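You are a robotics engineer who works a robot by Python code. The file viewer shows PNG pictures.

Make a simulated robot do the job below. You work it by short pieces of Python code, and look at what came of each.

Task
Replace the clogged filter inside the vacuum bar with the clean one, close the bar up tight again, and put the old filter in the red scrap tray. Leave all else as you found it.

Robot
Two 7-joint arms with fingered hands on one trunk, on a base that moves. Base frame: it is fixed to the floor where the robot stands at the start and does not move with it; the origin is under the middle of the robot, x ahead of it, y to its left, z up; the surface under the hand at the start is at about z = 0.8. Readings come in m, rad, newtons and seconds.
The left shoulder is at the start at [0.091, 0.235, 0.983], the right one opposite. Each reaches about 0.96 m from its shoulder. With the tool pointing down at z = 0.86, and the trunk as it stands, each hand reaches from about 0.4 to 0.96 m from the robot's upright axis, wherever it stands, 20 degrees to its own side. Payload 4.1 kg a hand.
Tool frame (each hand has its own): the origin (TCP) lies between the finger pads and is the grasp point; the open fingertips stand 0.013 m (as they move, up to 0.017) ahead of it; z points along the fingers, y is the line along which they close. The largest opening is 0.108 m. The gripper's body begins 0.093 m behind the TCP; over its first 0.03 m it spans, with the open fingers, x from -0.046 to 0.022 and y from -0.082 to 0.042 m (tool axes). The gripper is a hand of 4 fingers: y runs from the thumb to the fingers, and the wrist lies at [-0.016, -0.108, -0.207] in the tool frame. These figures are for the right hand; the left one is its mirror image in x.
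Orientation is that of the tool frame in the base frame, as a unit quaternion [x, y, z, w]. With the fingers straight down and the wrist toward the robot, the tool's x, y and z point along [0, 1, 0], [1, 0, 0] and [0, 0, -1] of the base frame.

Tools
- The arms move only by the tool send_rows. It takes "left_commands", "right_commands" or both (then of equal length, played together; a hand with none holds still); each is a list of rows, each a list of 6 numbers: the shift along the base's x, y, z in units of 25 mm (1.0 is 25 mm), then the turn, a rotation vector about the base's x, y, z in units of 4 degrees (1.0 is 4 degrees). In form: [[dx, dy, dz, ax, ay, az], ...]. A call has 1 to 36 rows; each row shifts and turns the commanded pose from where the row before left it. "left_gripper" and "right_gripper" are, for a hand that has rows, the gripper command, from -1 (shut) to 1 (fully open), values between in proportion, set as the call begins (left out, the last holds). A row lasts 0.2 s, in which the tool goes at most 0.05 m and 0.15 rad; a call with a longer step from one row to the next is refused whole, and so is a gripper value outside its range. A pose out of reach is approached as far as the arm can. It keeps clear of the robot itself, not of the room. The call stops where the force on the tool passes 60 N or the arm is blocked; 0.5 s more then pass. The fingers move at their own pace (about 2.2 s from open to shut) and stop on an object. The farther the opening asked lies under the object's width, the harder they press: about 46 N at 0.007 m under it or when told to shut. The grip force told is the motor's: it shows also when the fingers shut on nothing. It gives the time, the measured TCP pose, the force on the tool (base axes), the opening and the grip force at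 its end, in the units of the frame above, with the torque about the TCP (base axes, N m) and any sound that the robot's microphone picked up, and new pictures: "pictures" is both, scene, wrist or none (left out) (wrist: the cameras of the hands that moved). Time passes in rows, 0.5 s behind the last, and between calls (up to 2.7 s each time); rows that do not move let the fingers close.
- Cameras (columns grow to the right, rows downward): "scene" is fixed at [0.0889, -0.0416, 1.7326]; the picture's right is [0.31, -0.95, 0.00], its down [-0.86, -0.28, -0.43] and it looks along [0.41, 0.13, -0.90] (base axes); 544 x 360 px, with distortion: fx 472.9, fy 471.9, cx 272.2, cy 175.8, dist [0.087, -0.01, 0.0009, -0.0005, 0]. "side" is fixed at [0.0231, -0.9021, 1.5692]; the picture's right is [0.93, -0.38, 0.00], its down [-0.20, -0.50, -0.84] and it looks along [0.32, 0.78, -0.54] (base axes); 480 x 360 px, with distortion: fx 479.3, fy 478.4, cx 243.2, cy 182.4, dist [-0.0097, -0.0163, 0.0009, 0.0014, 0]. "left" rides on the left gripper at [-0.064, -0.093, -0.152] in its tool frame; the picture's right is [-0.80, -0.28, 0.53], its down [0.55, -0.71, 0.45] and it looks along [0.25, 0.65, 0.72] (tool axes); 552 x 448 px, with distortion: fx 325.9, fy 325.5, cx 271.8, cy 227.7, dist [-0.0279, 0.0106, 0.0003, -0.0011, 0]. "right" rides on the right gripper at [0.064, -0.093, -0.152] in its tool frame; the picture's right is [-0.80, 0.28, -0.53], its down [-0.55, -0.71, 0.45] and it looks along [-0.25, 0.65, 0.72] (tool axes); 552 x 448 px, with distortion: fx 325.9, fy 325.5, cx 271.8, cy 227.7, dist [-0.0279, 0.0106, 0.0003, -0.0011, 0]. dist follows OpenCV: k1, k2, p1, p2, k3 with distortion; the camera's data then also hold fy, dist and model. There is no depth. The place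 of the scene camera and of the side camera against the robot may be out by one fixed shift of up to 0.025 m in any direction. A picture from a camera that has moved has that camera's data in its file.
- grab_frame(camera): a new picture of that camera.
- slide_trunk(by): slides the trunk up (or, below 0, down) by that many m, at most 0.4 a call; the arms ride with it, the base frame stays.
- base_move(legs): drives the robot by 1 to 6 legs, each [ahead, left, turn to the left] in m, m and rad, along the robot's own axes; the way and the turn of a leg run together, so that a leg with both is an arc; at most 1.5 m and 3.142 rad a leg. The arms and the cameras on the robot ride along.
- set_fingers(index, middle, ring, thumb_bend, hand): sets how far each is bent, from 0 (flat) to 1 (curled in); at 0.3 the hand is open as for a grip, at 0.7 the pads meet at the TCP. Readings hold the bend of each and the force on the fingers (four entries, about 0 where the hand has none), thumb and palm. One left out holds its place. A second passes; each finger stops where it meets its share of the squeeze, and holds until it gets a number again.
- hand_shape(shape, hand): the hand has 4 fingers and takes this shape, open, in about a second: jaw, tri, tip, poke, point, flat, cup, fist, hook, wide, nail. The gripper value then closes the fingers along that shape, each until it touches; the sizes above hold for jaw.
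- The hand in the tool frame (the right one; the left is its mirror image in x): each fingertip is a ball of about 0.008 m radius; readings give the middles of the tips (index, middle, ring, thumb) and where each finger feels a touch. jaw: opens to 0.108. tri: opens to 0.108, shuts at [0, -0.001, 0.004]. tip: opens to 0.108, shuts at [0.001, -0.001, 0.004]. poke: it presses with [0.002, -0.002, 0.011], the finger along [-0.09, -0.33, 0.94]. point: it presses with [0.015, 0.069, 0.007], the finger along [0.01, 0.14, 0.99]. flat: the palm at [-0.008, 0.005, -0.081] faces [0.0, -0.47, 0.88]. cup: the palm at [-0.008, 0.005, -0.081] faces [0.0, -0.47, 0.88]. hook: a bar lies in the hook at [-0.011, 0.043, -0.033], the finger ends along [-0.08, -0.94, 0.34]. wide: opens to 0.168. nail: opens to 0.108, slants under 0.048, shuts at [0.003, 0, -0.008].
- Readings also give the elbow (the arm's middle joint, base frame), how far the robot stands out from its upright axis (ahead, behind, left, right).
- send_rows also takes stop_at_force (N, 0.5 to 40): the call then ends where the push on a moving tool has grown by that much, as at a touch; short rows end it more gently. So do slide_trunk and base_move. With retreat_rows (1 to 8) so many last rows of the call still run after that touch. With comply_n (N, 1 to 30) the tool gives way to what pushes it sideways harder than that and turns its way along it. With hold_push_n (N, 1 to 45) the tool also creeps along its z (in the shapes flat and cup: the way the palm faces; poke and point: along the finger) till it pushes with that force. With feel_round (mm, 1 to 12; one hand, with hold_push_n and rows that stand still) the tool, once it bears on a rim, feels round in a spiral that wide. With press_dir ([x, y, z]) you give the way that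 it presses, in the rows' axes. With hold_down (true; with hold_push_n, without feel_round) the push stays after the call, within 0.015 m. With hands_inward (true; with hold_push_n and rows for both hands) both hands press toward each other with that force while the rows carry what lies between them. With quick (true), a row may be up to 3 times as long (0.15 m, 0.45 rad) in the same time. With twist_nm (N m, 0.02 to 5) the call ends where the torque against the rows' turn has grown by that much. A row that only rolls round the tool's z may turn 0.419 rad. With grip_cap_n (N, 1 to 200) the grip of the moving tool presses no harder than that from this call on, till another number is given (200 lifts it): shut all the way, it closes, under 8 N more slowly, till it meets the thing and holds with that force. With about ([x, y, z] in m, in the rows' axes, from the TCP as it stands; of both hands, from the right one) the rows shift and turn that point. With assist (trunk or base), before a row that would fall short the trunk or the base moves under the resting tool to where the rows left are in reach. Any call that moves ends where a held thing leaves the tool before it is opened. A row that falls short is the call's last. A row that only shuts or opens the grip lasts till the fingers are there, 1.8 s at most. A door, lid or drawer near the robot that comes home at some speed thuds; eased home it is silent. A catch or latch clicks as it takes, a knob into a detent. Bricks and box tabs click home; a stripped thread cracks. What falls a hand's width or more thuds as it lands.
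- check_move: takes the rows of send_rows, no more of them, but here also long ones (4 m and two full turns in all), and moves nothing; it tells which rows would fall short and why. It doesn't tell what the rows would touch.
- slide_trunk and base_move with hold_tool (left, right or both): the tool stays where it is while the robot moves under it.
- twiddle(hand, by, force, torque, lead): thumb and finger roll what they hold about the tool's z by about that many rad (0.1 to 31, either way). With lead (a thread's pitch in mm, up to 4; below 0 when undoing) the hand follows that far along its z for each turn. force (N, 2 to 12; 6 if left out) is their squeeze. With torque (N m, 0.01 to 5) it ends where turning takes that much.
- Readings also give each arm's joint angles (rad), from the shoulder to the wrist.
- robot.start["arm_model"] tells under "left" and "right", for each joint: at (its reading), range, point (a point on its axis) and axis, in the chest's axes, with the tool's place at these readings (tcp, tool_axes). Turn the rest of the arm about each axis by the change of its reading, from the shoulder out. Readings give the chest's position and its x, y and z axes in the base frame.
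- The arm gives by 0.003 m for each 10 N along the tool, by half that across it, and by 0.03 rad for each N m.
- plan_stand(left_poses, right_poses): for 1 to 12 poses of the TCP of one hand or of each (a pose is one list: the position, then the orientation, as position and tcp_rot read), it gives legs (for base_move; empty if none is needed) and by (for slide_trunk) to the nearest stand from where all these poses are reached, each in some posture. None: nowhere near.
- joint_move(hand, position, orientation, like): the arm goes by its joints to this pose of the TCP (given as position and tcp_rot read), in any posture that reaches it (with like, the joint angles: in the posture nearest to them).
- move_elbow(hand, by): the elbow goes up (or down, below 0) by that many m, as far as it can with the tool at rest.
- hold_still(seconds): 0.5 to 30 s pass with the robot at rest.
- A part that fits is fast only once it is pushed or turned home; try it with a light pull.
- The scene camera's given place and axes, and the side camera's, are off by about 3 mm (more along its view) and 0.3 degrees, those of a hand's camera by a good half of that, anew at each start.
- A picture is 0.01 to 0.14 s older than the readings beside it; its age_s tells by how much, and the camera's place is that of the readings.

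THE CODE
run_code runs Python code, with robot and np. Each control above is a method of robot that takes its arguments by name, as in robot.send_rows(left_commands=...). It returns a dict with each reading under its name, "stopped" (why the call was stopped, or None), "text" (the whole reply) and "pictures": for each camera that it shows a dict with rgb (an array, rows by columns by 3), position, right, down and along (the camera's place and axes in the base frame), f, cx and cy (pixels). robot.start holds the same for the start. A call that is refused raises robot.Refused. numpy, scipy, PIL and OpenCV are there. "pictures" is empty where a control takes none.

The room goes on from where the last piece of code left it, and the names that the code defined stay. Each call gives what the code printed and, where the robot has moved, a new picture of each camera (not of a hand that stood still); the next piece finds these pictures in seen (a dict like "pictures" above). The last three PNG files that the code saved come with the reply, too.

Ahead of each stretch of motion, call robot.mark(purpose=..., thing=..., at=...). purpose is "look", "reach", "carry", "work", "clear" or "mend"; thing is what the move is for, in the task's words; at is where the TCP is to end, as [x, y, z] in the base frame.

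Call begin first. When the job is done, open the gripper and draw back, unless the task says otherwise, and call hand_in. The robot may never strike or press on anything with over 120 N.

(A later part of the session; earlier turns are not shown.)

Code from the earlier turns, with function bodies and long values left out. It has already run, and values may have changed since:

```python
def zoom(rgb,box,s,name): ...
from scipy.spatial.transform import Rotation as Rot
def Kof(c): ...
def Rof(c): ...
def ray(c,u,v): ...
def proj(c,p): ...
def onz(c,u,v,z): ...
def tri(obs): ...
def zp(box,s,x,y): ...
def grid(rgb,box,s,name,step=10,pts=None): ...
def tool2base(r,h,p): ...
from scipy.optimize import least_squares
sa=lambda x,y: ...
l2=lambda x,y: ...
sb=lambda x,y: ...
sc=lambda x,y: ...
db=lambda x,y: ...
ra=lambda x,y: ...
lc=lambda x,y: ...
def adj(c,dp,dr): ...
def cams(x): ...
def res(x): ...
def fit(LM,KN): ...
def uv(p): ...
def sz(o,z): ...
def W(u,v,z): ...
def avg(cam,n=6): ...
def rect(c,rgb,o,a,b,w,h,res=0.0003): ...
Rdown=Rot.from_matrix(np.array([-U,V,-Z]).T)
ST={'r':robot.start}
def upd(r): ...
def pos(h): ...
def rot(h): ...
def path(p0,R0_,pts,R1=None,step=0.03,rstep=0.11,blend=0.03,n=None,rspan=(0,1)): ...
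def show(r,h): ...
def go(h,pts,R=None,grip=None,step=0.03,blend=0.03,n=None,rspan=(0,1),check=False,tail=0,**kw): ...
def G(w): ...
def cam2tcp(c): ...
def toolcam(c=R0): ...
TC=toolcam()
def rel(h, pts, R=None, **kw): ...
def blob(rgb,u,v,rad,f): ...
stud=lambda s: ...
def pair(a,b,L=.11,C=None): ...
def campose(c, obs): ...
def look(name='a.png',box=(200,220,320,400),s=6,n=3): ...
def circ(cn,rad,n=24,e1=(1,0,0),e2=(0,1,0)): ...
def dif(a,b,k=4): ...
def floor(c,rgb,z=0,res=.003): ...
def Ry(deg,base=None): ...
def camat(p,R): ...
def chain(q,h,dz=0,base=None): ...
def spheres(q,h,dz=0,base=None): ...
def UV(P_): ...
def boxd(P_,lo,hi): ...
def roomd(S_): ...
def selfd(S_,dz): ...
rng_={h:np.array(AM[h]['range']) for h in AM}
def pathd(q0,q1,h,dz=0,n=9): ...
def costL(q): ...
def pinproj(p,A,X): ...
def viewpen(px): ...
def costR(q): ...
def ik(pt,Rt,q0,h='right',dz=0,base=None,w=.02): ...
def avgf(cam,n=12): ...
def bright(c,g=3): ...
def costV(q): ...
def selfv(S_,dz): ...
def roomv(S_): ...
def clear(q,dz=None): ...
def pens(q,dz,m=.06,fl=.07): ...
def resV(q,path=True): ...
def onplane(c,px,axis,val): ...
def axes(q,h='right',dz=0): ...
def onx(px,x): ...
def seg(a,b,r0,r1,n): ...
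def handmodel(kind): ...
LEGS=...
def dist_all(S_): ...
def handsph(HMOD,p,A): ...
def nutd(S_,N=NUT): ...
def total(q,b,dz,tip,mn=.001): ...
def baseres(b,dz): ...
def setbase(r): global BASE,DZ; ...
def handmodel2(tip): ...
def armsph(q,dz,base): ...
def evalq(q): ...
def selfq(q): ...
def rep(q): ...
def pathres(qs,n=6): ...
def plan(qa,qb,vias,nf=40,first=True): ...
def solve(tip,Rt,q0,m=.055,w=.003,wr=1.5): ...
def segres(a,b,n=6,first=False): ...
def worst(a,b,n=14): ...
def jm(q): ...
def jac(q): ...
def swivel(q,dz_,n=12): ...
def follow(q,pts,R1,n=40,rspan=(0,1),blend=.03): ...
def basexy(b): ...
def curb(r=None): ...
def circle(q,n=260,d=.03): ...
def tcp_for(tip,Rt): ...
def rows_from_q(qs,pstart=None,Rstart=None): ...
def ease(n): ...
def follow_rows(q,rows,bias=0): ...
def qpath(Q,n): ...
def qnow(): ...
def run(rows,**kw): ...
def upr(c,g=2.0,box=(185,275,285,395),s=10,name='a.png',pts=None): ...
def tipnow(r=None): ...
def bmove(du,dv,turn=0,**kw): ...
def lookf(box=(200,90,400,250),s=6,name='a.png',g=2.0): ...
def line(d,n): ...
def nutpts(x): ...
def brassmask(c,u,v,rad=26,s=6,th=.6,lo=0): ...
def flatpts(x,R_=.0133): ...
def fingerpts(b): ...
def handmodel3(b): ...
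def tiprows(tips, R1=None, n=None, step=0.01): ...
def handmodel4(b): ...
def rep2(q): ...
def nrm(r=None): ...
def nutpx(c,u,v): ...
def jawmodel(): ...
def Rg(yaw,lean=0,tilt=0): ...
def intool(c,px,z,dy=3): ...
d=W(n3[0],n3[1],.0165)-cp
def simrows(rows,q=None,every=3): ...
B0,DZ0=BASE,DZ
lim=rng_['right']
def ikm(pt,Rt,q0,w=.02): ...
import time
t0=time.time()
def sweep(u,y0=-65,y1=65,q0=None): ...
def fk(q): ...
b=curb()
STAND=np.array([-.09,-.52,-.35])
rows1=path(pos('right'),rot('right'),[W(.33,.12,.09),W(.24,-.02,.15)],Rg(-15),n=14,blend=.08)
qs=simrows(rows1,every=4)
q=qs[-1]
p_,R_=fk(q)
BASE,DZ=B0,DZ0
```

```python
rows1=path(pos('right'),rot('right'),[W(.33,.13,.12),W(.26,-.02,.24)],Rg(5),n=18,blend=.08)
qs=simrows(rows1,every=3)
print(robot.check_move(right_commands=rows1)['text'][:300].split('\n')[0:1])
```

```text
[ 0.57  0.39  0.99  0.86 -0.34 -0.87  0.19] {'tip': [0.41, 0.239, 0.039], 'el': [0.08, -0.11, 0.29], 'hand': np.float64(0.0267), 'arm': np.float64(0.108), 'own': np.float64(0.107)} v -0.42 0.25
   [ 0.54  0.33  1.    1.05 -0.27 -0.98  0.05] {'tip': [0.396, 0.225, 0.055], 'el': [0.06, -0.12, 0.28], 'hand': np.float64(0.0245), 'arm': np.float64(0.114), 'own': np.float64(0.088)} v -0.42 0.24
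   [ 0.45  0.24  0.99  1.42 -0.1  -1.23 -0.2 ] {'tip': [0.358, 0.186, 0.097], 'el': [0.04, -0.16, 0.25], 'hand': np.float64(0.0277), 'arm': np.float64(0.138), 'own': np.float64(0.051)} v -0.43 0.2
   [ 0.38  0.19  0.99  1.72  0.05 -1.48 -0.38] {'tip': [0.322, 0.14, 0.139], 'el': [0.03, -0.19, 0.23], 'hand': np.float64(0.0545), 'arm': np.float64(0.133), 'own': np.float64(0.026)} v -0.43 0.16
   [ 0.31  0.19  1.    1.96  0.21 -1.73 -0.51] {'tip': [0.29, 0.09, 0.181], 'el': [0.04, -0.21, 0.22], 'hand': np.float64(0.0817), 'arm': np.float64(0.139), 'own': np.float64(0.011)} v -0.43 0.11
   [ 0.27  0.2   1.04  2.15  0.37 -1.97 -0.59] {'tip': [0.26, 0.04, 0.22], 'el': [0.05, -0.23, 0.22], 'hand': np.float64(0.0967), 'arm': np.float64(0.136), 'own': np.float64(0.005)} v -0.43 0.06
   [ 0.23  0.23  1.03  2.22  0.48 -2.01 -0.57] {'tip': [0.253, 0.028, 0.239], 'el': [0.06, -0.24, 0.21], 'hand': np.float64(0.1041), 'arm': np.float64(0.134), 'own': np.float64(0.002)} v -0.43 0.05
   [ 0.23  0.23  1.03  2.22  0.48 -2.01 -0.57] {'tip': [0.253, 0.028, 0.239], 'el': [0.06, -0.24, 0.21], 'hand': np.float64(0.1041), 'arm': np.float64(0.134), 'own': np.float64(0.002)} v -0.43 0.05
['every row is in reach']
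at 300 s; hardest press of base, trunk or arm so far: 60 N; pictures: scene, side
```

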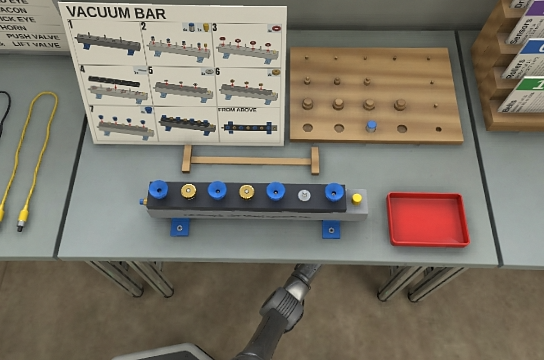

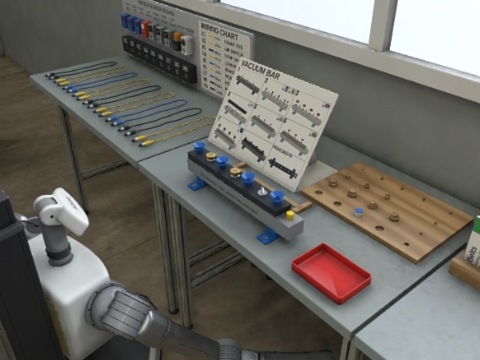

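```python
robot.mark(purpose='mend',thing='fallen nut, back up to the table',at=list(W(.26,-.02,.24)))
r=run(rows1)
print(r['right_fingertips'],r.get('right_touch'))
b=curb();q=qnow();B0=BASE
for s in np.linspace(0,1,9):
    BASE=basexy(b+(STAND-b)*s);print('  ',rep(q))
BASE=B0
print(b,r['stands out'],uv(r['left_elbow']),uv(r['left_position']))
```

```text
t 304.1 stopped None | uv [ 0.2585 -0.0218  0.2392] rot err [-0.07 -0.09  5.38] F [-0.8, 0.3, -1.0] T [-0.01, -0.05, -0.01] open 0.0194 ff 7.3 [3.7, 3.3, 0.0, 0.0, 6.7, 0.0]
   > right_touch: [[0.0063, 0.0107, 0.0041], [-0.0071, 0.01, 0.0034], -, [-0.001, -0.0147, 0.0028]]
   > right joints allow a turn about the tool's z of: [0.349, -3.665]
   > hardest press of base, trunk or arm so far: 60 N
   > stops so far: 1
[ 0.049  0.314  0.899  2.243  0.639 -1.923 -0.372] {'tip': [0.247, 0.019, 0.234], 'el': [0.11, -0.3, 0.21], 'hand': np.float64(0.1066), 'arm': np.float64(0.132), 'own': np.float64(0.003)}
[[0.0096, 0.0151, 0.0041], [-0.0087, 0.0147, 0.0039], [-0.0273, -0.0057, -0.0712], [-0.0004, -0.0214, 0.0029]] [[0.0063, 0.0107, 0.0041], [-0.0071, 0.01, 0.0034], None, [-0.001, -0.0147, 0.0028]]
   {'tip': [0.247, 0.022, 0.234], 'el': [0.11, -0.3, 0.21], 'hand': np.float64(0.106), 'arm': np.float64(0.132), 'own': np.float64(0.003)}
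   {'tip': [0.299, -0.017, 0.234], 'el': [0.14, -0.33, 0.21], 'hand': np.float64(0.063), 'arm': np.float64(0.132), 'own': np.float64(0.003)}
   {'tip': [0.348, -0.058, 0.234], 'el': [0.17, -0.36, 0.21], 'hand': np.float64(0.0294), 'arm': np.float64(0.132), 'own': np.float64(0.003)}
   {'tip': [0.396, -0.101, 0.234], 'el': [0.19, -0.39, 0.21], 'hand': np.float64(0.0518), 'arm': np.float64(0.132), 'own': np.float64(0.003)}
   {'tip': [0.44, -0.146, 0.234], 'el': [0.22, -0.42, 0.21], 'hand': np.float64(0.0944), 'arm': np.float64(0.132), 'own': np.float64(0.003)}
   {'tip': [0.482, -0.192, 0.234], 'el': [0.25, -0.45, 0.21], 'hand': np.float64(0.1419), 'arm': np.float64(0.132), 'own': np.float64(0.003)}
   {'tip': [0.521, -0.24, 0.234], 'el': [0.27, -0.48, 0.21], 'hand': np.float64(0.189), 'arm': np.float64(0.132), 'own': np.float64(0.003)}
   {'tip': [0.557, -0.289, 0.234], 'el': [0.29, -0.51, 0.21], 'hand': np.float64(0.2269), 'arm': np.float64(0.132), 'own': np.float64(0.003)}
   {'tip': [0.591, -0.339, 0.234], 'el': [0.31, -0.54, 0.21], 'hand': np.float64(0.2269), 'arm': np.float64(0.132), 'own': np.float64(0.003)}
[-0.2468 -0.4803  0.1849] [0.415, 0.289, 0.602, 0.639] [-0.7361 -0.6984  0.7282] [-0.7155 -0.5604  1.0157]
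at 304 s; hardest press of base, trunk or arm so far: 60 N; pictures: scene, right, side
```

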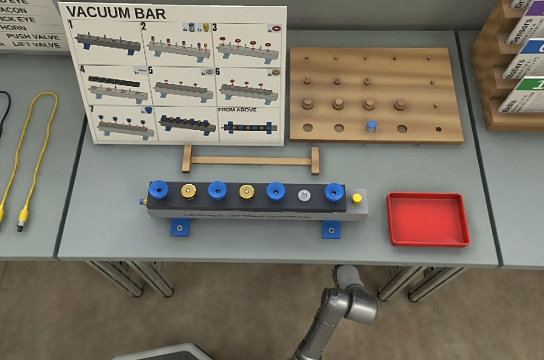

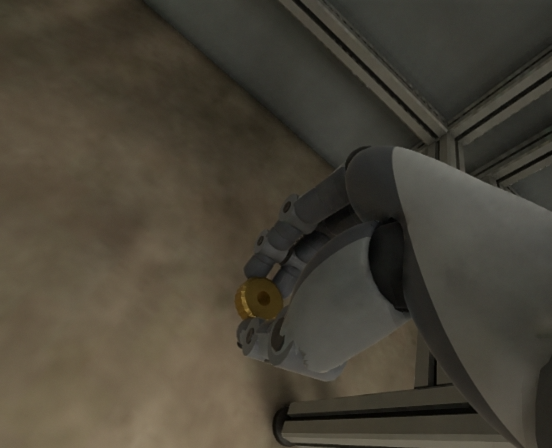

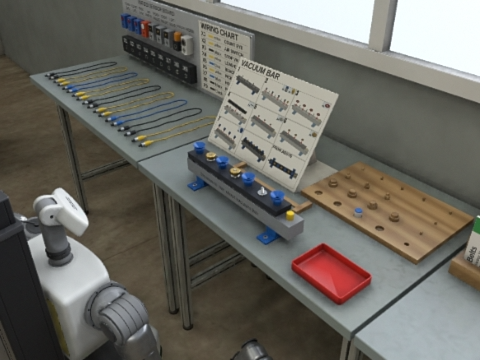

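```python
b=curb();t1=-.28;t2=STAND[2]-b[2]-t1;h=b[2]+t1+t2/2
du,dv=STAND[:2]-b[:2];a=-np.sin(h)*du+np.cos(h)*dv;l=-np.cos(h)*du-np.sin(h)*dv
ok=1
for s in np.linspace(0,1,7):
    BASE=basexy(b+[0,0,t1*s]);x=rep(q)['hand'];ok=min(ok,x)
    BASE=basexy(b+[du*s,dv*s,t1+t2*s]);x=rep(q)['hand'];ok=min(ok,x)
BASE=B0;print(ok,a,l,t2)
if ok>.04:
    robot.mark(purpose='mend',thing='fallen nut, back up to the table',at=list(W(.58,-.38,.24)))
    r=upd(robot.base_move(legs=[[0,0,t1],[float(a),float(l),float(t2)]]));show(r,'right');setbase(r);print(curb(),rep(qnow()))
    S=evalq(qnow());print(max((UV(S[0])[:,1]+S[0][:,3]).max(),(UV(S[1])[:,1]+S[1][:,3]).max()),uv(r['left_elbow']),uv(r['left_position']))
```

```text
0.0555 -0.0041316068755841776 -0.16167579173995153 -0.25491168420655574
t 306.6 stopped None | uv [ 0.5779 -0.3779  0.2401] rot err [  0.02  -0.16 -24.98] F [0.1, -0.5, -1.3] T [-0.02, -0.03, 0.0] open 0.0194 ff 7.2 [3.7, 3.3, 0.1, 0.0, 6.6, 0.0]
   > right_touch: [[0.0068, 0.0104, 0.0039], [-0.0072, 0.01, 0.0034], -, [-0.0013, -0.0147, 0.0029]]
   > hardest press of base, trunk or arm so far: 60 N
   > stops so far: 1
[-0.0926 -0.5244 -0.3452] {'tip': [0.588, -0.339, 0.234], 'el': [0.3, -0.54, 0.21], 'hand': np.float64(0.2272), 'arm': np.float64(0.132), 'own': np.float64(0.003)}
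-0.3211499967748975 [-0.6241 -0.4634  0.7255] [-0.5368 -0.3513  1.0162]
at 307 s; hardest press of base, trunk or arm so far: 60 N; pictures: scene, right, left, side
```

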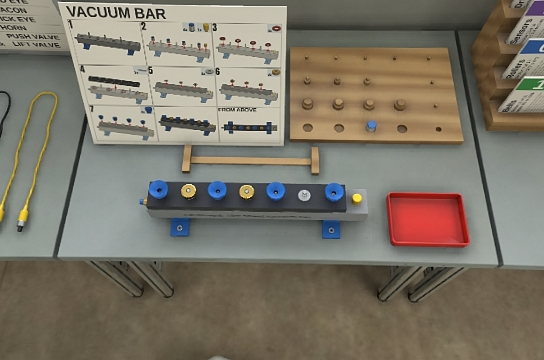

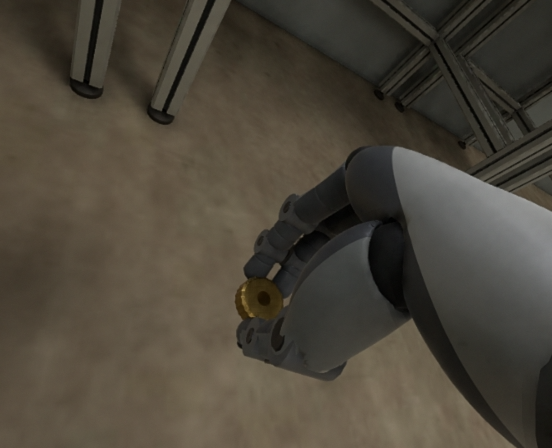

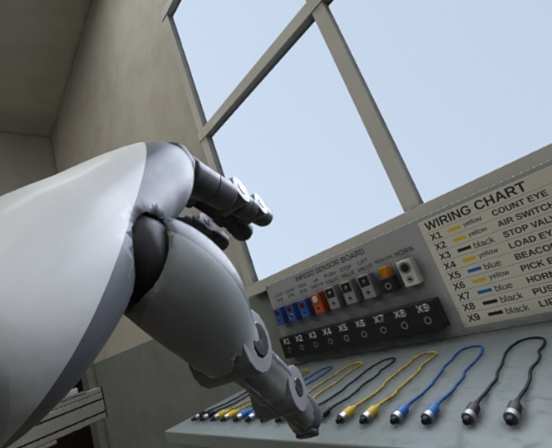

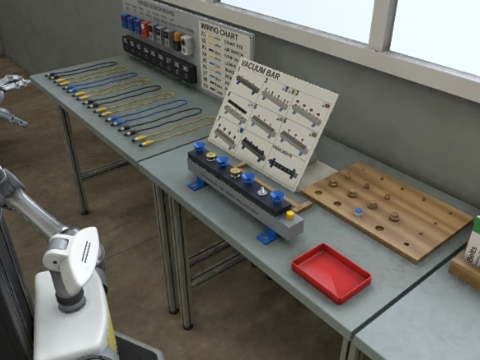

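```python
robot.mark(purpose='mend',thing='fallen nut, back up to the table',at=list(pos('right')+[0,0,.4]))
r=upd(robot.slide_trunk(by=.4));show(r,'right');setbase(r);print(DZ,curb(),qnow(),rep(qnow()))
for yaw,pts in[(10,[(.54,-.28,.75),(.5,-.25,.97),(.36,0.0,.97),(.31,.105,.9)])]:
    rows=path(pos('right'),rot('right'),[W(*x) for x in pts],Rg(yaw),n=30,blend=.1,rspan=(0,.6))
    print(yaw);simrows(rows,every=3)
    print(robot.check_move(right_commands=rows)['text'][:300].split('\n')[0:1])
```

```text
t 312.1 stopped None | uv [ 0.5778 -0.3783  0.6396] rot err [  0.02  -0.16 -24.98] F [-0.2, 0.1, -0.5] T [-0.03, 0.0, 0.01] open 0.02 ff 6.8 [4.2, 3.5, 0.1, 0.0, 6.3, 0.0]
   > right_touch: [[0.0061, 0.0117, 0.0037], [-0.0074, 0.0102, 0.0053], -, [-0.0009, -0.0151, 0.0025]]
   > hardest press of base, trunk or arm so far: 60 N
   > stops so far: 1
-0.0026000000000000467 [-0.0928 -0.5243 -0.3447] [ 0.051  0.318  0.901  2.244  0.642 -1.929 -0.368] {'tip': [0.587, -0.339, 0.632], 'el': [0.31, -0.54, 0.61], 'hand': np.float64(0.2285), 'arm': np.float64(0.296), 'own': np.float64(0.097)}
10
   [ 0.05  0.32  0.9   2.24  0.64 -1.93 -0.37] {'tip': [0.587, -0.339, 0.632], 'el': [0.31, -0.54, 0.61], 'hand': np.float64(0.2285), 'arm': np.float64(0.296), 'own': np.float64(0.097)} v -0.62 -0.32
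   [ 0.08  0.34  0.88  2.26  0.65 -1.97 -0.34] {'tip': [0.58, -0.325, 0.648], 'el': [0.32, -0.53, 0.61], 'hand': np.float64(0.2097), 'arm': np.float64(0.287), 'own': np.float64(0.101)} v -0.61 -0.31
   [ 0.14  0.43  0.79  2.31  0.74 -2.01 -0.21] {'tip': [0.566, -0.275, 0.702], 'el': [0.35, -0.52, 0.63], 'hand': np.float64(0.15), 'arm': np.float64(0.266), 'own': np.float64(0.123)} v -0.6 -0.26
   [ 0.18  0.71  0.66  2.34  1.05 -2.01  0.08] {'tip': [0.534, -0.232, 0.786], 'el': [0.43, -0.54, 0.69], 'hand': np.float64(0.1052), 'arm': np.float64(0.273), 'own': np.float64(0.184)} v -0.62 -0.22
   [ 0.29  0.98  0.64  2.29  1.39 -2.01  0.26] {'tip': [0.509, -0.22, 0.876], 'el': [0.5, -0.54, 0.79], 'hand': np.float64(0.1117), 'arm': np.float64(0.311), 'own': np.float64(0.231)} v -0.62 -0.2
   [ 0.54  1.13  0.46  2.2   1.56 -1.99  0.35] {'tip': [0.47, -0.177, 0.95], 'el': [0.53, -0.49, 0.86], 'hand': np.float64(0.1291), 'arm': np.float64(0.301), 'own': np.float64(0.243)} v -0.59 -0.16
   [ 0.79  1.08  0.14  2.13  1.5  -1.92  0.37] {'tip': [0.418, -0.094, 0.962], 'el': [0.52, -0.42, 0.89], 'hand': np.float64(0.1254), 'arm': np.float64(0.238), 'own': np.float64(0.23)} v -0.59 -0.07
   [ 0.98  0.95 -0.12  2.03  1.33 -1.87  0.42] {'tip': [0.37, -0.008, 0.96], 'el': [0.5, -0.35, 0.9], 'hand': np.float64(0.123), 'arm': np.float64(0.169), 'own': np.float64(0.212)} v -0.59 0.02
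   [ 1.09  0.8  -0.31  1.88  1.17 -1.78  0.42] {'tip': [0.326, 0.075, 0.936], 'el': [0.46, -0.29, 0.9], 'hand': np.float64(0.0989), 'arm': np.float64(0.112), 'own': np.float64(0.193)} v -0.59 0.1
   [ 1.11  0.71 -0.41  1.76  1.06 -1.7   0.39] {'tip': [0.302, 0.125, 0.903], 'el': [0.44, -0.26, 0.89], 'hand': np.float64(0.0665), 'arm': np.float64(0.08), 'own': np.float64(0.182)} v -0.58 0.15
   [ 1.12  0.68 -0.44  1.72  1.03 -1.66  0.38] {'tip': [0.294, 0.142, 0.892], 'el': [0.43, -0.25, 0.89], 'hand': np.float64(0.0554), 'arm': np.float64(0.069), 'own': np.float64(0.178)} v -0.58 0.17
   [ 1.12  0.68 -0.44  1.72  1.03 -1.66  0.38] {'tip': [0.294, 0.142, 0.892], 'el': [0.43, -0.25, 0.89], 'hand': np.float64(0.0554), 'arm': np.float64(0.069), 'own': np.float64(0.178)} v -0.58 0.17
['every row is in reach']
at 312 s; hardest press of base, trunk or arm so far: 60 N; pictures: scene, right, left, side
```

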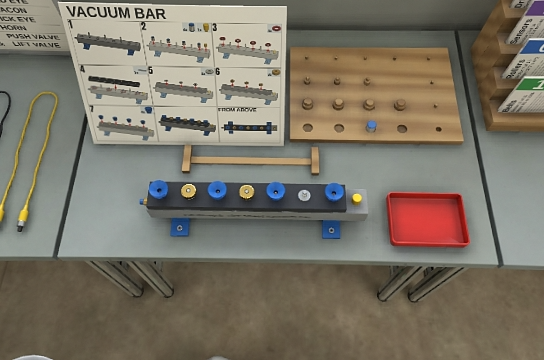

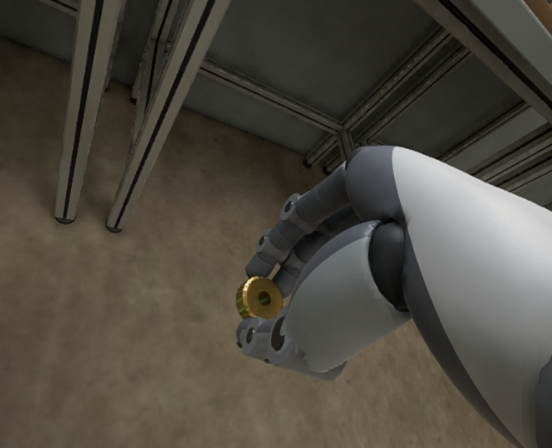

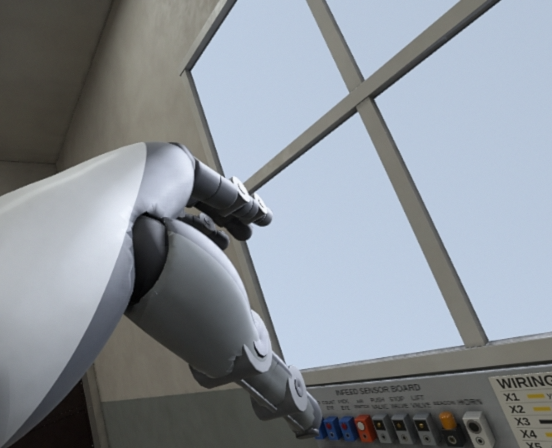

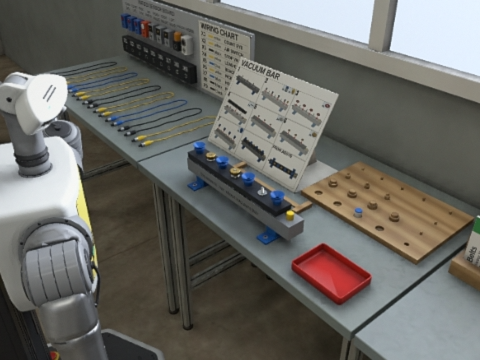

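```python
c=avgf('right',8);grid(bright(c,1.3),(215,245,315,345),9,'a.png',10)
print(ST['r']['right_fingertips'],ST['r']['right_bend'])
```

```text
[[0.0093, 0.0155, 0.0041], [-0.0093, 0.0148, 0.0049], [-0.0273, -0.0057, -0.0712], [-0.0004, -0.0214, 0.0029]] [0.64, 0.64, 1.0, 0.61]
at 312 s; hardest press of base, trunk or arm so far: 60 N; pictures: a.png
```

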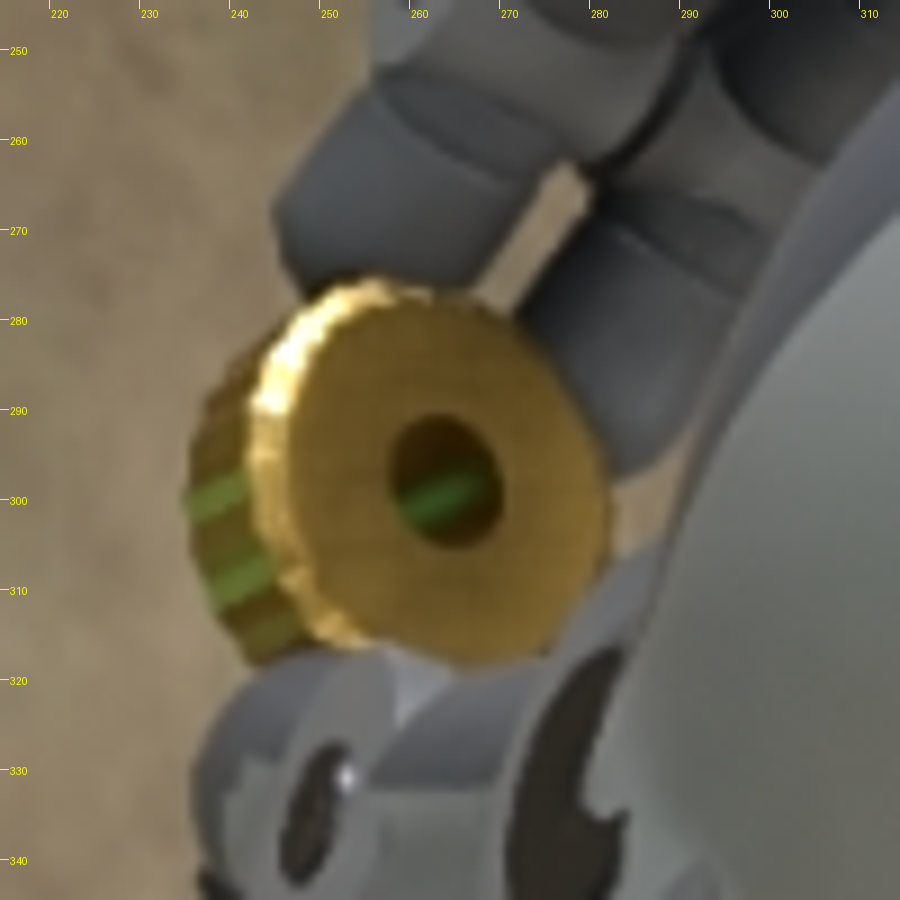

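```python
rows=path(pos('right'),rot('right'),[W(.54,-.28,.76),W(.5,-.25,.97),W(.39,-.03,.965)],Rg(10),n=24,blend=.1,rspan=(0,.7))
ck=robot.check_move(right_commands=rows)['text'];print(ck[:100])
if ck.startswith('every row'):
    robot.mark(purpose='mend',thing='fallen nut, onto the table',at=list(W(.345,.105,.816)))
    r=run(rows)
    print(r['right_fingertips'],r.get('right_touch'),uv(r['right_elbow']))
```

```text
every row is in reach
right fingertips at the last pose, as now bent (base frame): [[0.502, -0.246, 
t 317.7 stopped None | uv [ 0.3883 -0.0319  0.9651] rot err [-0.16 -0.02  9.96] F [0.2, 0.0, -0.8] T [0.0, -0.01, 0.0] open 0.0188 ff 6.8 [3.1, 3.1, 0.1, 0.0, 6.0, 0.0]
   > right_touch: [[0.0075, 0.0111, 0.0045], [-0.0084, 0.0095, 0.0051], -, [-0.0011, -0.0135, 0.0028]]
   > right joints allow a turn about the tool's z of: [3.142, -2.967]
   > hardest press of base, trunk or arm so far: 60 N
   > stops so far: 1
[ 1.049  1.155 -0.358  2.002  1.443 -1.6    0.447] {'tip': [0.373, 0.005, 0.96], 'el': [0.52, -0.39, 0.96], 'hand': np.float64(0.1231), 'arm': np.float64(0.228), 'own': np.float64(0.229)}
[[0.0099, 0.0168, 0.0047], [-0.0099, 0.0147, 0.0047], [-0.0273, -0.0057, -0.0712], [-0.0004, -0.0214, 0.0029]] [[0.0075, 0.0111, 0.0045], [-0.0084, 0.0095, 0.0051], None, [-0.0011, -0.0135, 0.0028]] [ 0.522  -0.3872  0.9637]
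at 318 s; hardest press of base, trunk or arm so far: 60 N; pictures: scene, right, side
```

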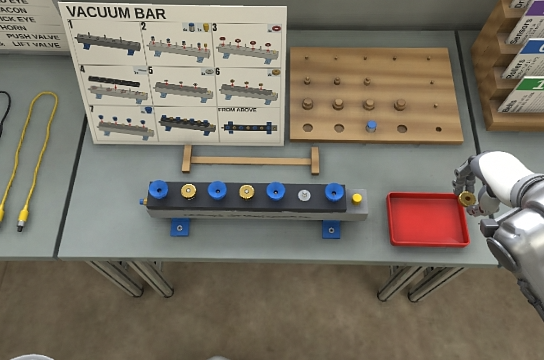

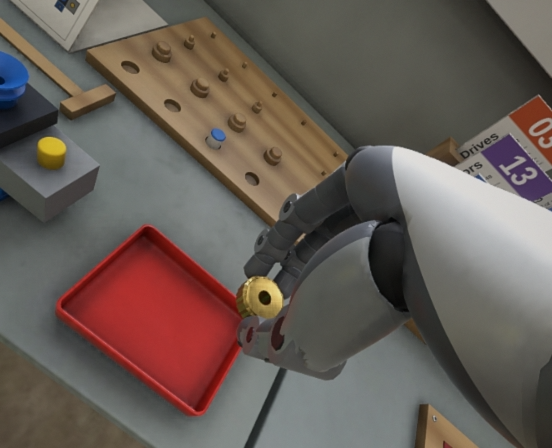

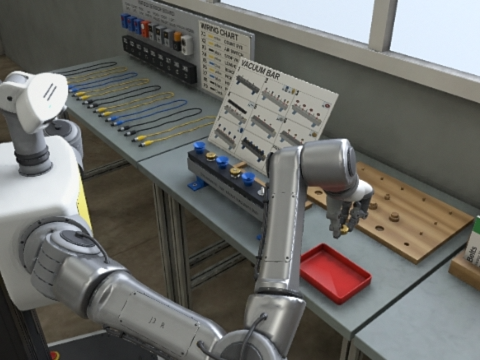

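```python
PARK=[(.30,.103),(.35,.103),(.40,.103)]
rows=path(pos('right'),rot('right'),[W(.40,.085,.9),W(*PARK[2],.85),W(*PARK[2],.826)],Rg(0),n=12,blend=.04,rspan=(0,.7))
qs=simrows(rows,every=6)
ck=robot.check_move(right_commands=rows)['text'];print(ck[:100])
if ck.startswith('every row') and rep(qs[-1])['arm']>.04:
    robot.mark(purpose='mend',thing='fallen nut, onto the table',at=list(W(*PARK[2],.816)))
    r=run(rows)
    r=run(line((0,0,-.014),7),stop_at_force=2.0)
    print(r['right_fingertips'],r.get('right_touch'),uv(r['right_elbow']))
    c=avgf('right',2);c=avgf('right',8);grid(bright(c,1.0),(215,245,315,345),9,'a.png',10)
```

```text
[ 1.05  1.16 -0.36  2.    1.44 -1.6   0.45] {'tip': [0.373, 0.005, 0.96], 'el': [0.52, -0.39, 0.96], 'hand': np.float64(0.1231), 'arm': np.float64(0.228), 'own': np.float64(0.229)} v -0.58 0.03
   [ 1.1   0.99 -0.53  1.79  1.2  -1.53  0.46] {'tip': [0.387, 0.097, 0.909], 'el': [0.5, -0.33, 0.94], 'hand': np.float64(0.0723), 'arm': np.float64(0.153), 'own': np.float64(0.211)} v -0.58 0.12
   [ 1.03  0.88 -0.62  1.68  1.04 -1.39  0.46] {'tip': [0.392, 0.142, 0.821], 'el': [0.48, -0.31, 0.89], 'hand': np.float64(-0.016), 'arm': np.float64(0.086), 'own': np.float64(0.199)} v -0.59 0.16
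   [ 1.03  0.88 -0.62  1.68  1.04 -1.39  0.46] {'tip': [0.392, 0.142, 0.821], 'el': [0.48, -0.31, 0.89], 'hand': np.float64(-0.016), 'arm': np.float64(0.086), 'own': np.float64(0.199)} v -0.59 0.16
every row is in reach
right fingertips at the last pose, as now bent (base frame): [[0.636, -0.219, 
t 320.6 stopped None | uv [0.401  0.1039 0.8262] rot err [ 0.09 -0.07 -0.12] F [-0.7, 0.3, -0.6] T [0.03, 0.03, 0.01] open 0.0196 ff 6.9 [3.9, 3.5, 0.0, 0.0, 6.2, 0.0]
   > right_touch: [[0.0059, 0.0109, 0.0043], [-0.0065, 0.0101, 0.0038], -, [-0.0005, -0.0146, 0.0034]]
   > right joints allow a turn about the tool's z of: [2.618, -1.571]
   > hardest press of base, trunk or arm so far: 60 N
   > stops so far: 1
[ 1.028  0.881 -0.618  1.672  1.044 -1.389  0.463] {'tip': [0.393, 0.143, 0.822], 'el': [0.48, -0.31, 0.89], 'hand': np.float64(-0.0149), 'arm': np.float64(0.085), 'own': np.float64(0.199)}
t 322.8 stopped stopped in row 7 (right hand): the force on the tool changed by as much as was asked; the commanded pose now lies on the row's line, as far along as the tool got | uv [0.4014 0.1039 0.8137] rot err [ 0.25 -0.04 -0.12] F [0.0, -0.6, 1.2] T [0.01, -0.04, 0.0] open 0.0188 ff 7.4 [3.7, 3.4, 0.0, 0.0, 5.7, 0.0]
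   > right_touch: [[0.0061, 0.0109, 0.0049], [-0.0075, 0.0098, 0.0047], -, [-0.0011, -0.015, 0.0028]]
   > right joints allow a turn about the tool's z of: [2.618, -1.571]
   > hardest press of base, trunk or arm so far: 60 N
   > stops so far: 1
   > stopped in row 7 (right hand): the force on the tool changed by as much as was asked; the commanded pose now lies on the row's line, as far along as the tool got
[ 1.007  0.876 -0.623  1.676  1.03  -1.372  0.463] {'tip': [0.392, 0.143, 0.809], 'el': [0.48, -0.32, 0.89], 'hand': np.float64(-0.028), 'arm': np.float64(0.078), 'own': np.float64(0.199)}
[[0.0088, 0.0156, 0.0053], [-0.01, 0.0146, 0.0053], [-0.0273, -0.0057, -0.0712], [-0.0004, -0.0214, 0.0029]] [[0.0061, 0.0109, 0.0049], [-0.0075, 0.0098, 0.0047], None, [-0.0011, -0.015, 0.0028]] [ 0.4758 -0.3157  0.8882]
at 323 s; hardest press of base, trunk or arm so far: 60 N; pictures: scene, right, side, a.png
```

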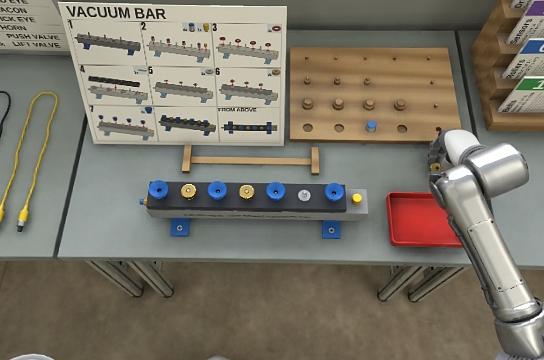

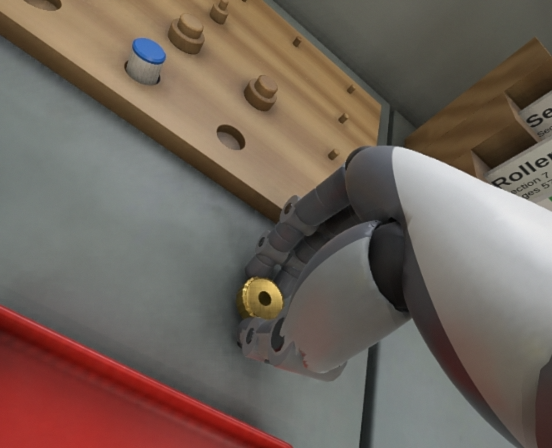

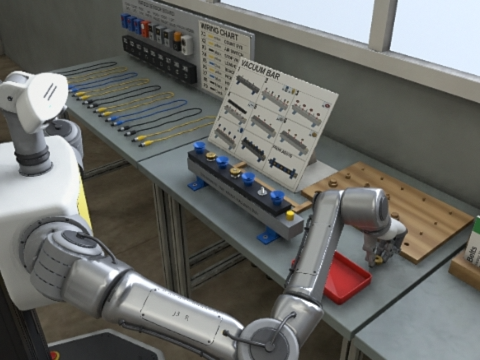

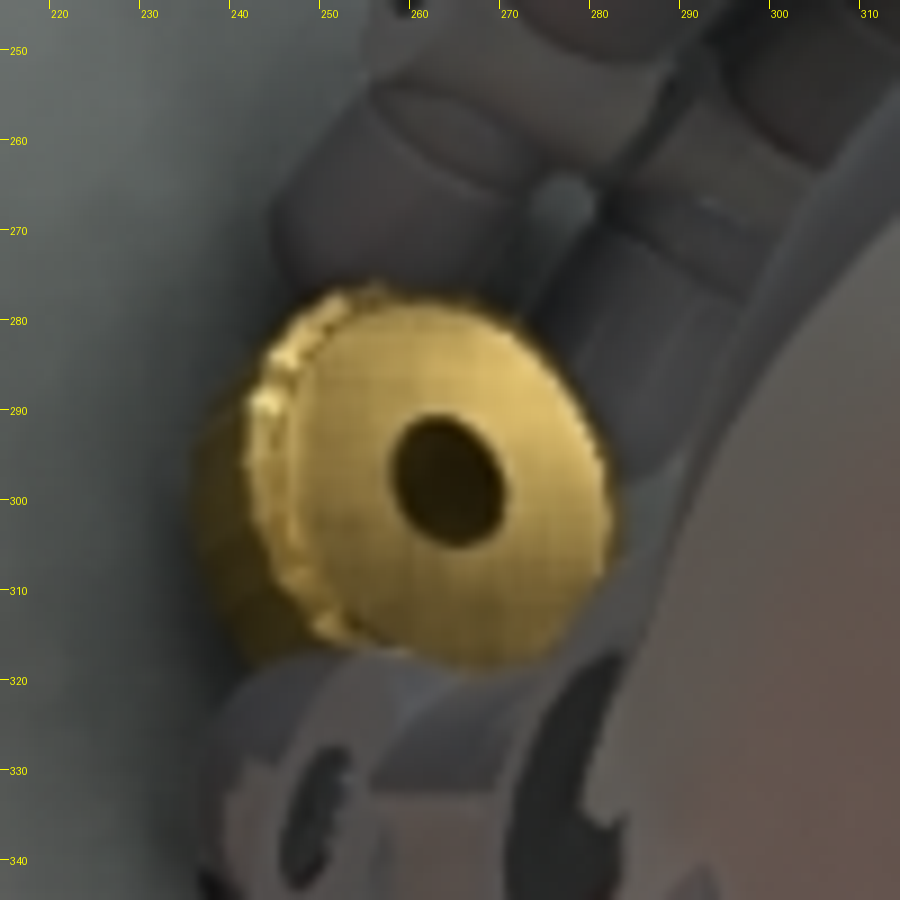

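```python
robot.mark(purpose='clear',thing='recovered nut',at=list(W(*PARK[2],.85)))
r=run([[0]*6]*2+line((0,0,.012),2)+line((0,0,.03),2),right_gripper=G(.038))
rows=path(pos('right'),rot('right'),[W(.37,.08,.96),W(.04,0,.975),W(0,-.002,.945)],Rg(0),n=20,blend=.06)
qs=simrows(rows,every=4)
print(robot.check_move(right_commands=rows)['text'][:100])
```

```text
t 325.5 stopped None | uv [0.4011 0.1032 0.8549] rot err [ 0.25 -0.04 -0.12] F [0.1, -0.1, 0.9] T [0.01, -0.03, 0.04] open 0.0369 ff 0.0 [0.0, 0.0, 0.0, 0.1, 0.0, 0.0]
   > right joints allow a turn about the tool's z of: [2.618, -1.571]
   > hardest press of base, trunk or arm so far: 60 N
   > stops so far: 1
[ 1.072  0.888 -0.602  1.665  1.075 -1.431  0.459] {'tip': [0.393, 0.143, 0.851], 'el': [0.48, -0.31, 0.91], 'hand': np.float64(0.0135), 'arm': np.float64(0.1), 'own': np.float64(0.2)}
   [ 1.07  0.89 -0.6   1.66  1.08 -1.43  0.46] {'tip': [0.393, 0.143, 0.851], 'el': [0.48, -0.31, 0.91], 'hand': np.float64(0.0135), 'arm': np.float64(0.1), 'own': np.float64(0.2)} v -0.58 0.16
   [ 1.14  0.91 -0.58  1.7   1.13 -1.52  0.5 ] {'tip': [0.378, 0.131, 0.902], 'el': [0.48, -0.3, 0.93], 'hand': np.float64(0.0647), 'arm': np.float64(0.131), 'own': np.float64(0.202)} v -0.58 0.15
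   [ 1.26  0.86 -0.58  1.9   1.16 -1.69  0.75] {'tip': [0.283, 0.1, 0.959], 'el': [0.46, -0.28, 0.96], 'hand': np.float64(0.0968), 'arm': np.float64(0.132), 'own': np.float64(0.196)} v -0.58 0.12
   [ 1.35  0.72 -0.65  2.08  1.14 -1.83  1.05] {'tip': [0.161, 0.071, 0.965], 'el': [0.42, -0.23, 0.97], 'hand': np.float64(0.0785), 'arm': np.float64(0.104), 'own': np.float64(0.18)} v -0.58 0.09
   [ 1.47  0.51 -0.75  2.14  1.13 -1.94  1.33] {'tip': [0.039, 0.042, 0.966], 'el': [0.34, -0.17, 0.99], 'hand': np.float64(0.0788), 'arm': np.float64(0.093), 'own': np.float64(0.158)} v -0.58 0.06
   [ 1.49  0.42 -0.83  2.14  1.07 -1.95  1.42] {'tip': [-0.008, 0.037, 0.941], 'el': [0.31, -0.16, 0.98], 'hand': np.float64(0.0535), 'arm': np.float64(0.079), 'own': np.float64(0.149)} v -0.58 0.06
   [ 1.49  0.42 -0.83  2.14  1.07 -1.95  1.42] {'tip': [-0.008, 0.037, 0.941], 'el': [0.31, -0.16, 0.98], 'hand': np.float64(0.0535), 'arm': np.float64(0.079), 'own': np.float64(0.149)} v -0.58 0.06
every row is in reach
right fingertips at the last pose, as now bent (base frame): [[0.428, 0.136, 0
at 325 s; hardest press of base, trunk or arm so far: 60 N; pictures: scene, right, side
```

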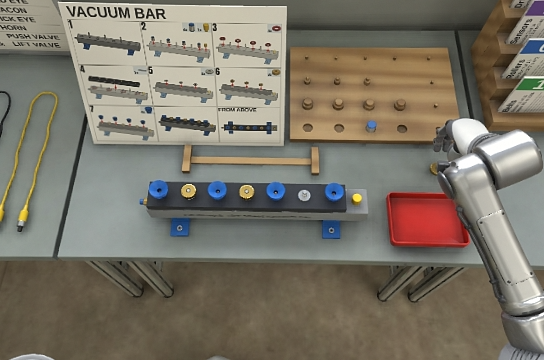

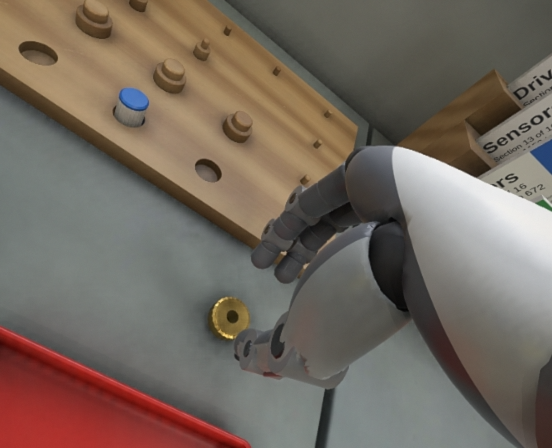

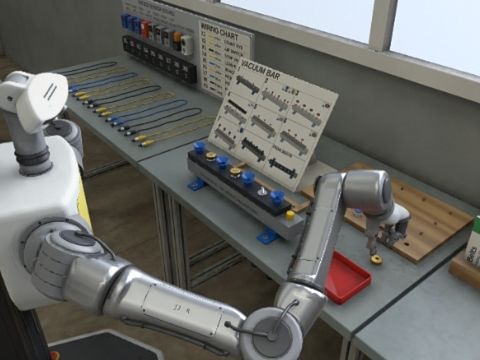

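```python
c=avgf('right',6);C_P3=c
grid(c['rgb'],(200,285,260,345),12,'b.png',5)
rows=path(pos('right'),rot('right'),[W(.37,.08,.96),W(.04,0,.975),W(0,-.002,.94)],Rg(-50),n=18,blend=.06,rspan=(.2,.95))
qs=simrows(rows,every=6)
ck=robot.check_move(right_commands=rows)['text'];print(ck[:100])
if ck.startswith('every row') and min(rep(q)['arm'] for q in qs)>.04:
    robot.mark(purpose='reach',thing='middle nut',at=list(W(0,-.002,.905)))
    r=run(rows,right_gripper=G(.034))
    c=avgf('right',2);c=avgf('right',8);grid(c['rgb'],(150,220,330,400),5,'a.png',10)
```

```text
[ 1.07  0.89 -0.6   1.66  1.08 -1.43  0.46] {'tip': [0.393, 0.143, 0.851], 'el': [0.48, -0.31, 0.91], 'hand': np.float64(0.0135), 'arm': np.float64(0.1), 'own': np.float64(0.2)} v -0.58 0.16
   [ 1.24  0.89 -0.58  1.83  1.12 -1.68  0.75] {'tip': [0.327, 0.111, 0.956], 'el': [0.47, -0.28, 0.96], 'hand': np.float64(0.1186), 'arm': np.float64(0.138), 'own': np.float64(0.198)} v -0.58 0.13
   [ 1.58  0.64 -0.91  2.07  1.2  -2.01  1.8 ] {'tip': [0.124, 0.064, 0.967], 'el': [0.37, -0.2, 1.04], 'hand': np.float64(0.0783), 'arm': np.float64(0.148), 'own': np.float64(0.163)} v -0.58 0.08
   [ 1.9   0.43 -1.22  1.97  1.5  -2.01  2.38] {'tip': [0.026, 0.03, 0.936], 'el': [0.26, -0.17, 1.13], 'hand': np.float64(0.0485), 'arm': np.float64(0.2), 'own': np.float64(0.122)} v -0.58 0.05
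   [ 1.9   0.43 -1.22  1.97  1.5  -2.01  2.38] {'tip': [0.026, 0.03, 0.936], 'el': [0.26, -0.17, 1.13], 'hand': np.float64(0.0485), 'arm': np.float64(0.2), 'own': np.float64(0.122)} v -0.58 0.05
every row is in reach
right fingertips at the last pose, as now bent (base frame): [[0.433, 0.113, 0
t 329.5 stopped None | uv [ 0.0006 -0.0019  0.9418] rot err [ -0.17  -0.02 -50.08] F [-0.1, -0.4, 0.2] T [0.02, -0.01, 0.01] open 0.0333 ff 0.0 [0.0, 0.0, 0.0, 0.0, 0.0, 0.1]
   > right joints allow a turn about the tool's z of: [1.047, -4.887]
   > hardest press of base, trunk or arm so far: 60 N
   > stops so far: 1
[ 2.121  0.497 -1.452  1.977  1.632 -1.731  2.384] {'tip': [0.024, 0.03, 0.936], 'el': [0.25, -0.2, 1.21], 'hand': np.float64(0.0493), 'arm': np.float64(0.222), 'own': np.float64(0.096)}
at 329 s; hardest press of base, trunk or arm so far: 60 N; pictures: scene, right, side, b.png, a.png
```

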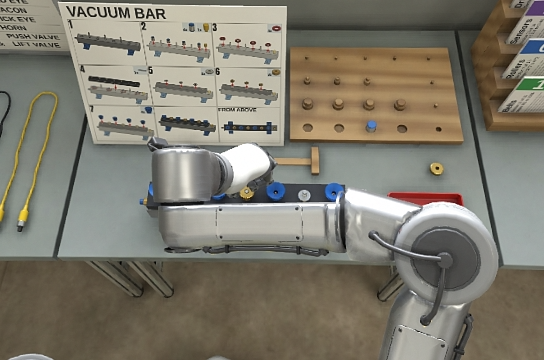

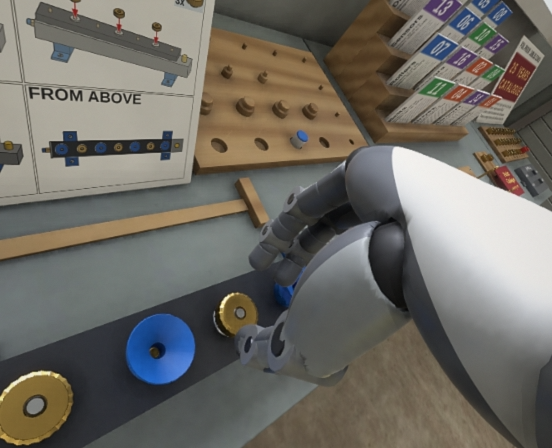

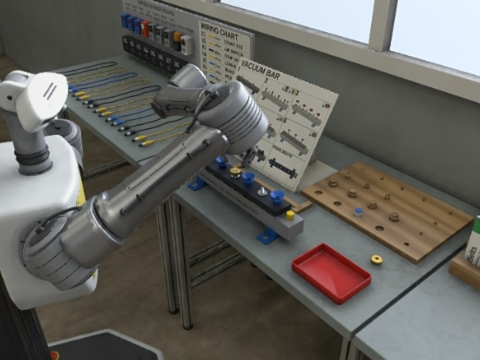

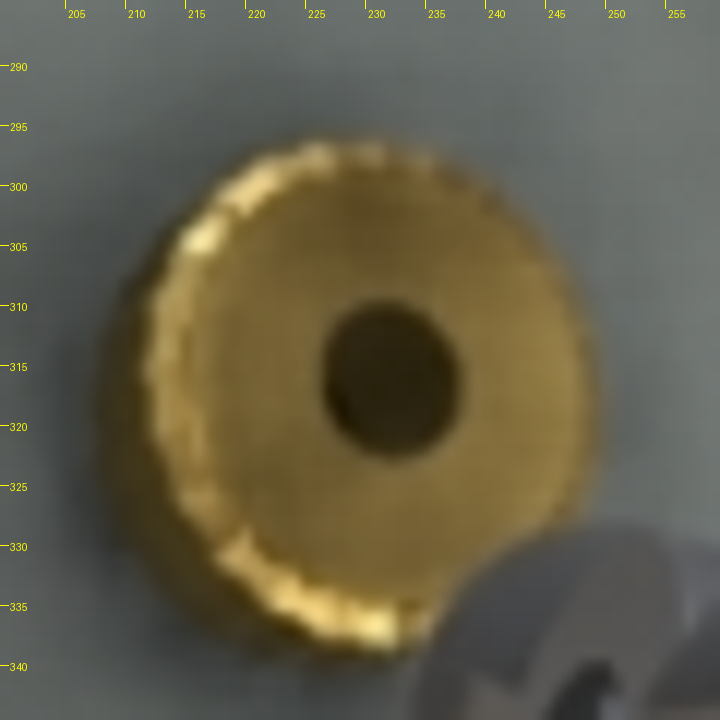

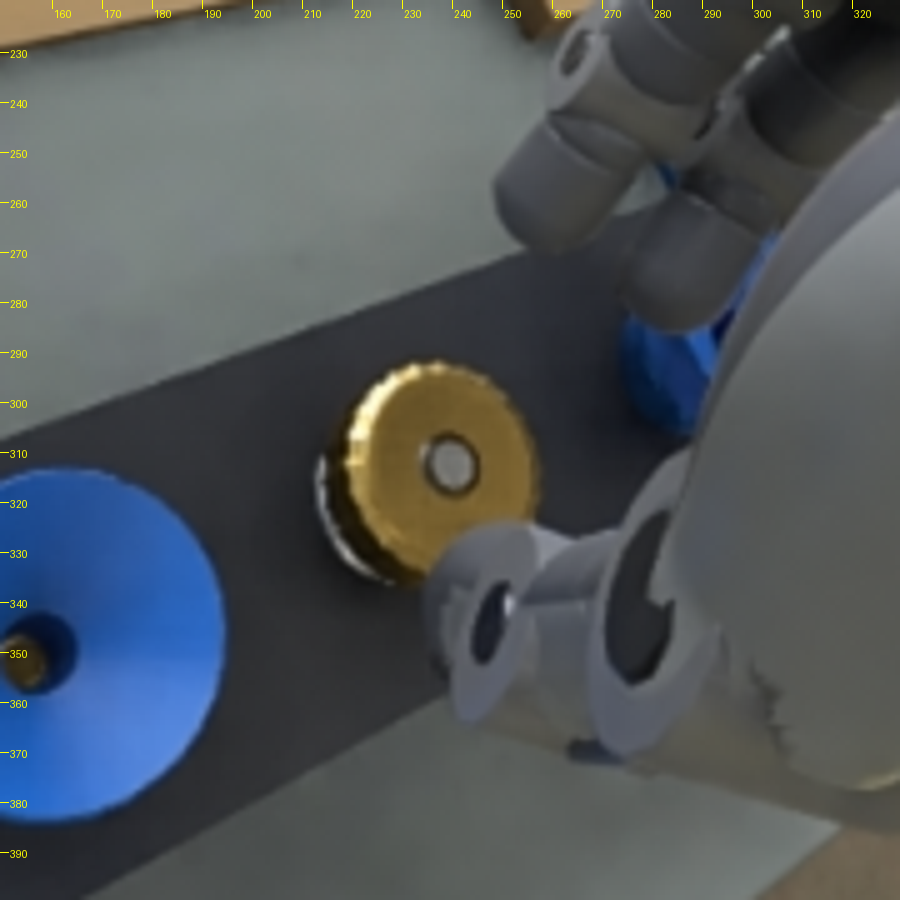

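```python
print('parked',intool(C_P3,(232.2,316.2),.8145))
for z in(.905,.907,.909): print(z,intool(c,(239.7,312.6),z))
grid(c['rgb'],(205,280,275,350),12,'a.png',5)
grid(c['rgb'],(0,360,90,448),10,'b.png',5)
print(uv(pos('right')))
# the floor grip as reference
d=ray(TC,264.3,299-3);print(TC['position']+d*((-.001-TC['position'][2])/d[2]))
```

```text
parked (array([ 0.0013, -0.002 ,  0.0394]), array([0.3996, 0.1022, 0.8145]), array([0.401 , 0.1041, 0.8539]))
0.905 (array([-0.0012,  0.0008,  0.0353]), array([ 0.0009, -0.0029,  0.905 ]), array([-0.0005, -0.0024,  0.9403]))
0.907 (array([-0.0005, -0.0002,  0.0333]), array([-0.0003, -0.003 ,  0.907 ]), array([-0.0005, -0.0024,  0.9403]))
0.909 (array([ 0.0002, -0.0012,  0.0313]), array([-0.0015, -0.0031,  0.909 ]), array([-0.0005, -0.0024,  0.9403]))
[ 0.0006 -0.0019  0.9418]
Traceback (most recent call last):
  File "code127", line 7, in <module>
    d=ray(TC,264.3,299-3);print(TC['position']+d*((-.001-TC['position'][2])/d[2]))
                                                                            ~^^^
IndexError: tuple index out of range
at 329 s; hardest press of base, trunk or arm so far: 60 N; pictures: a.png, b.png
```

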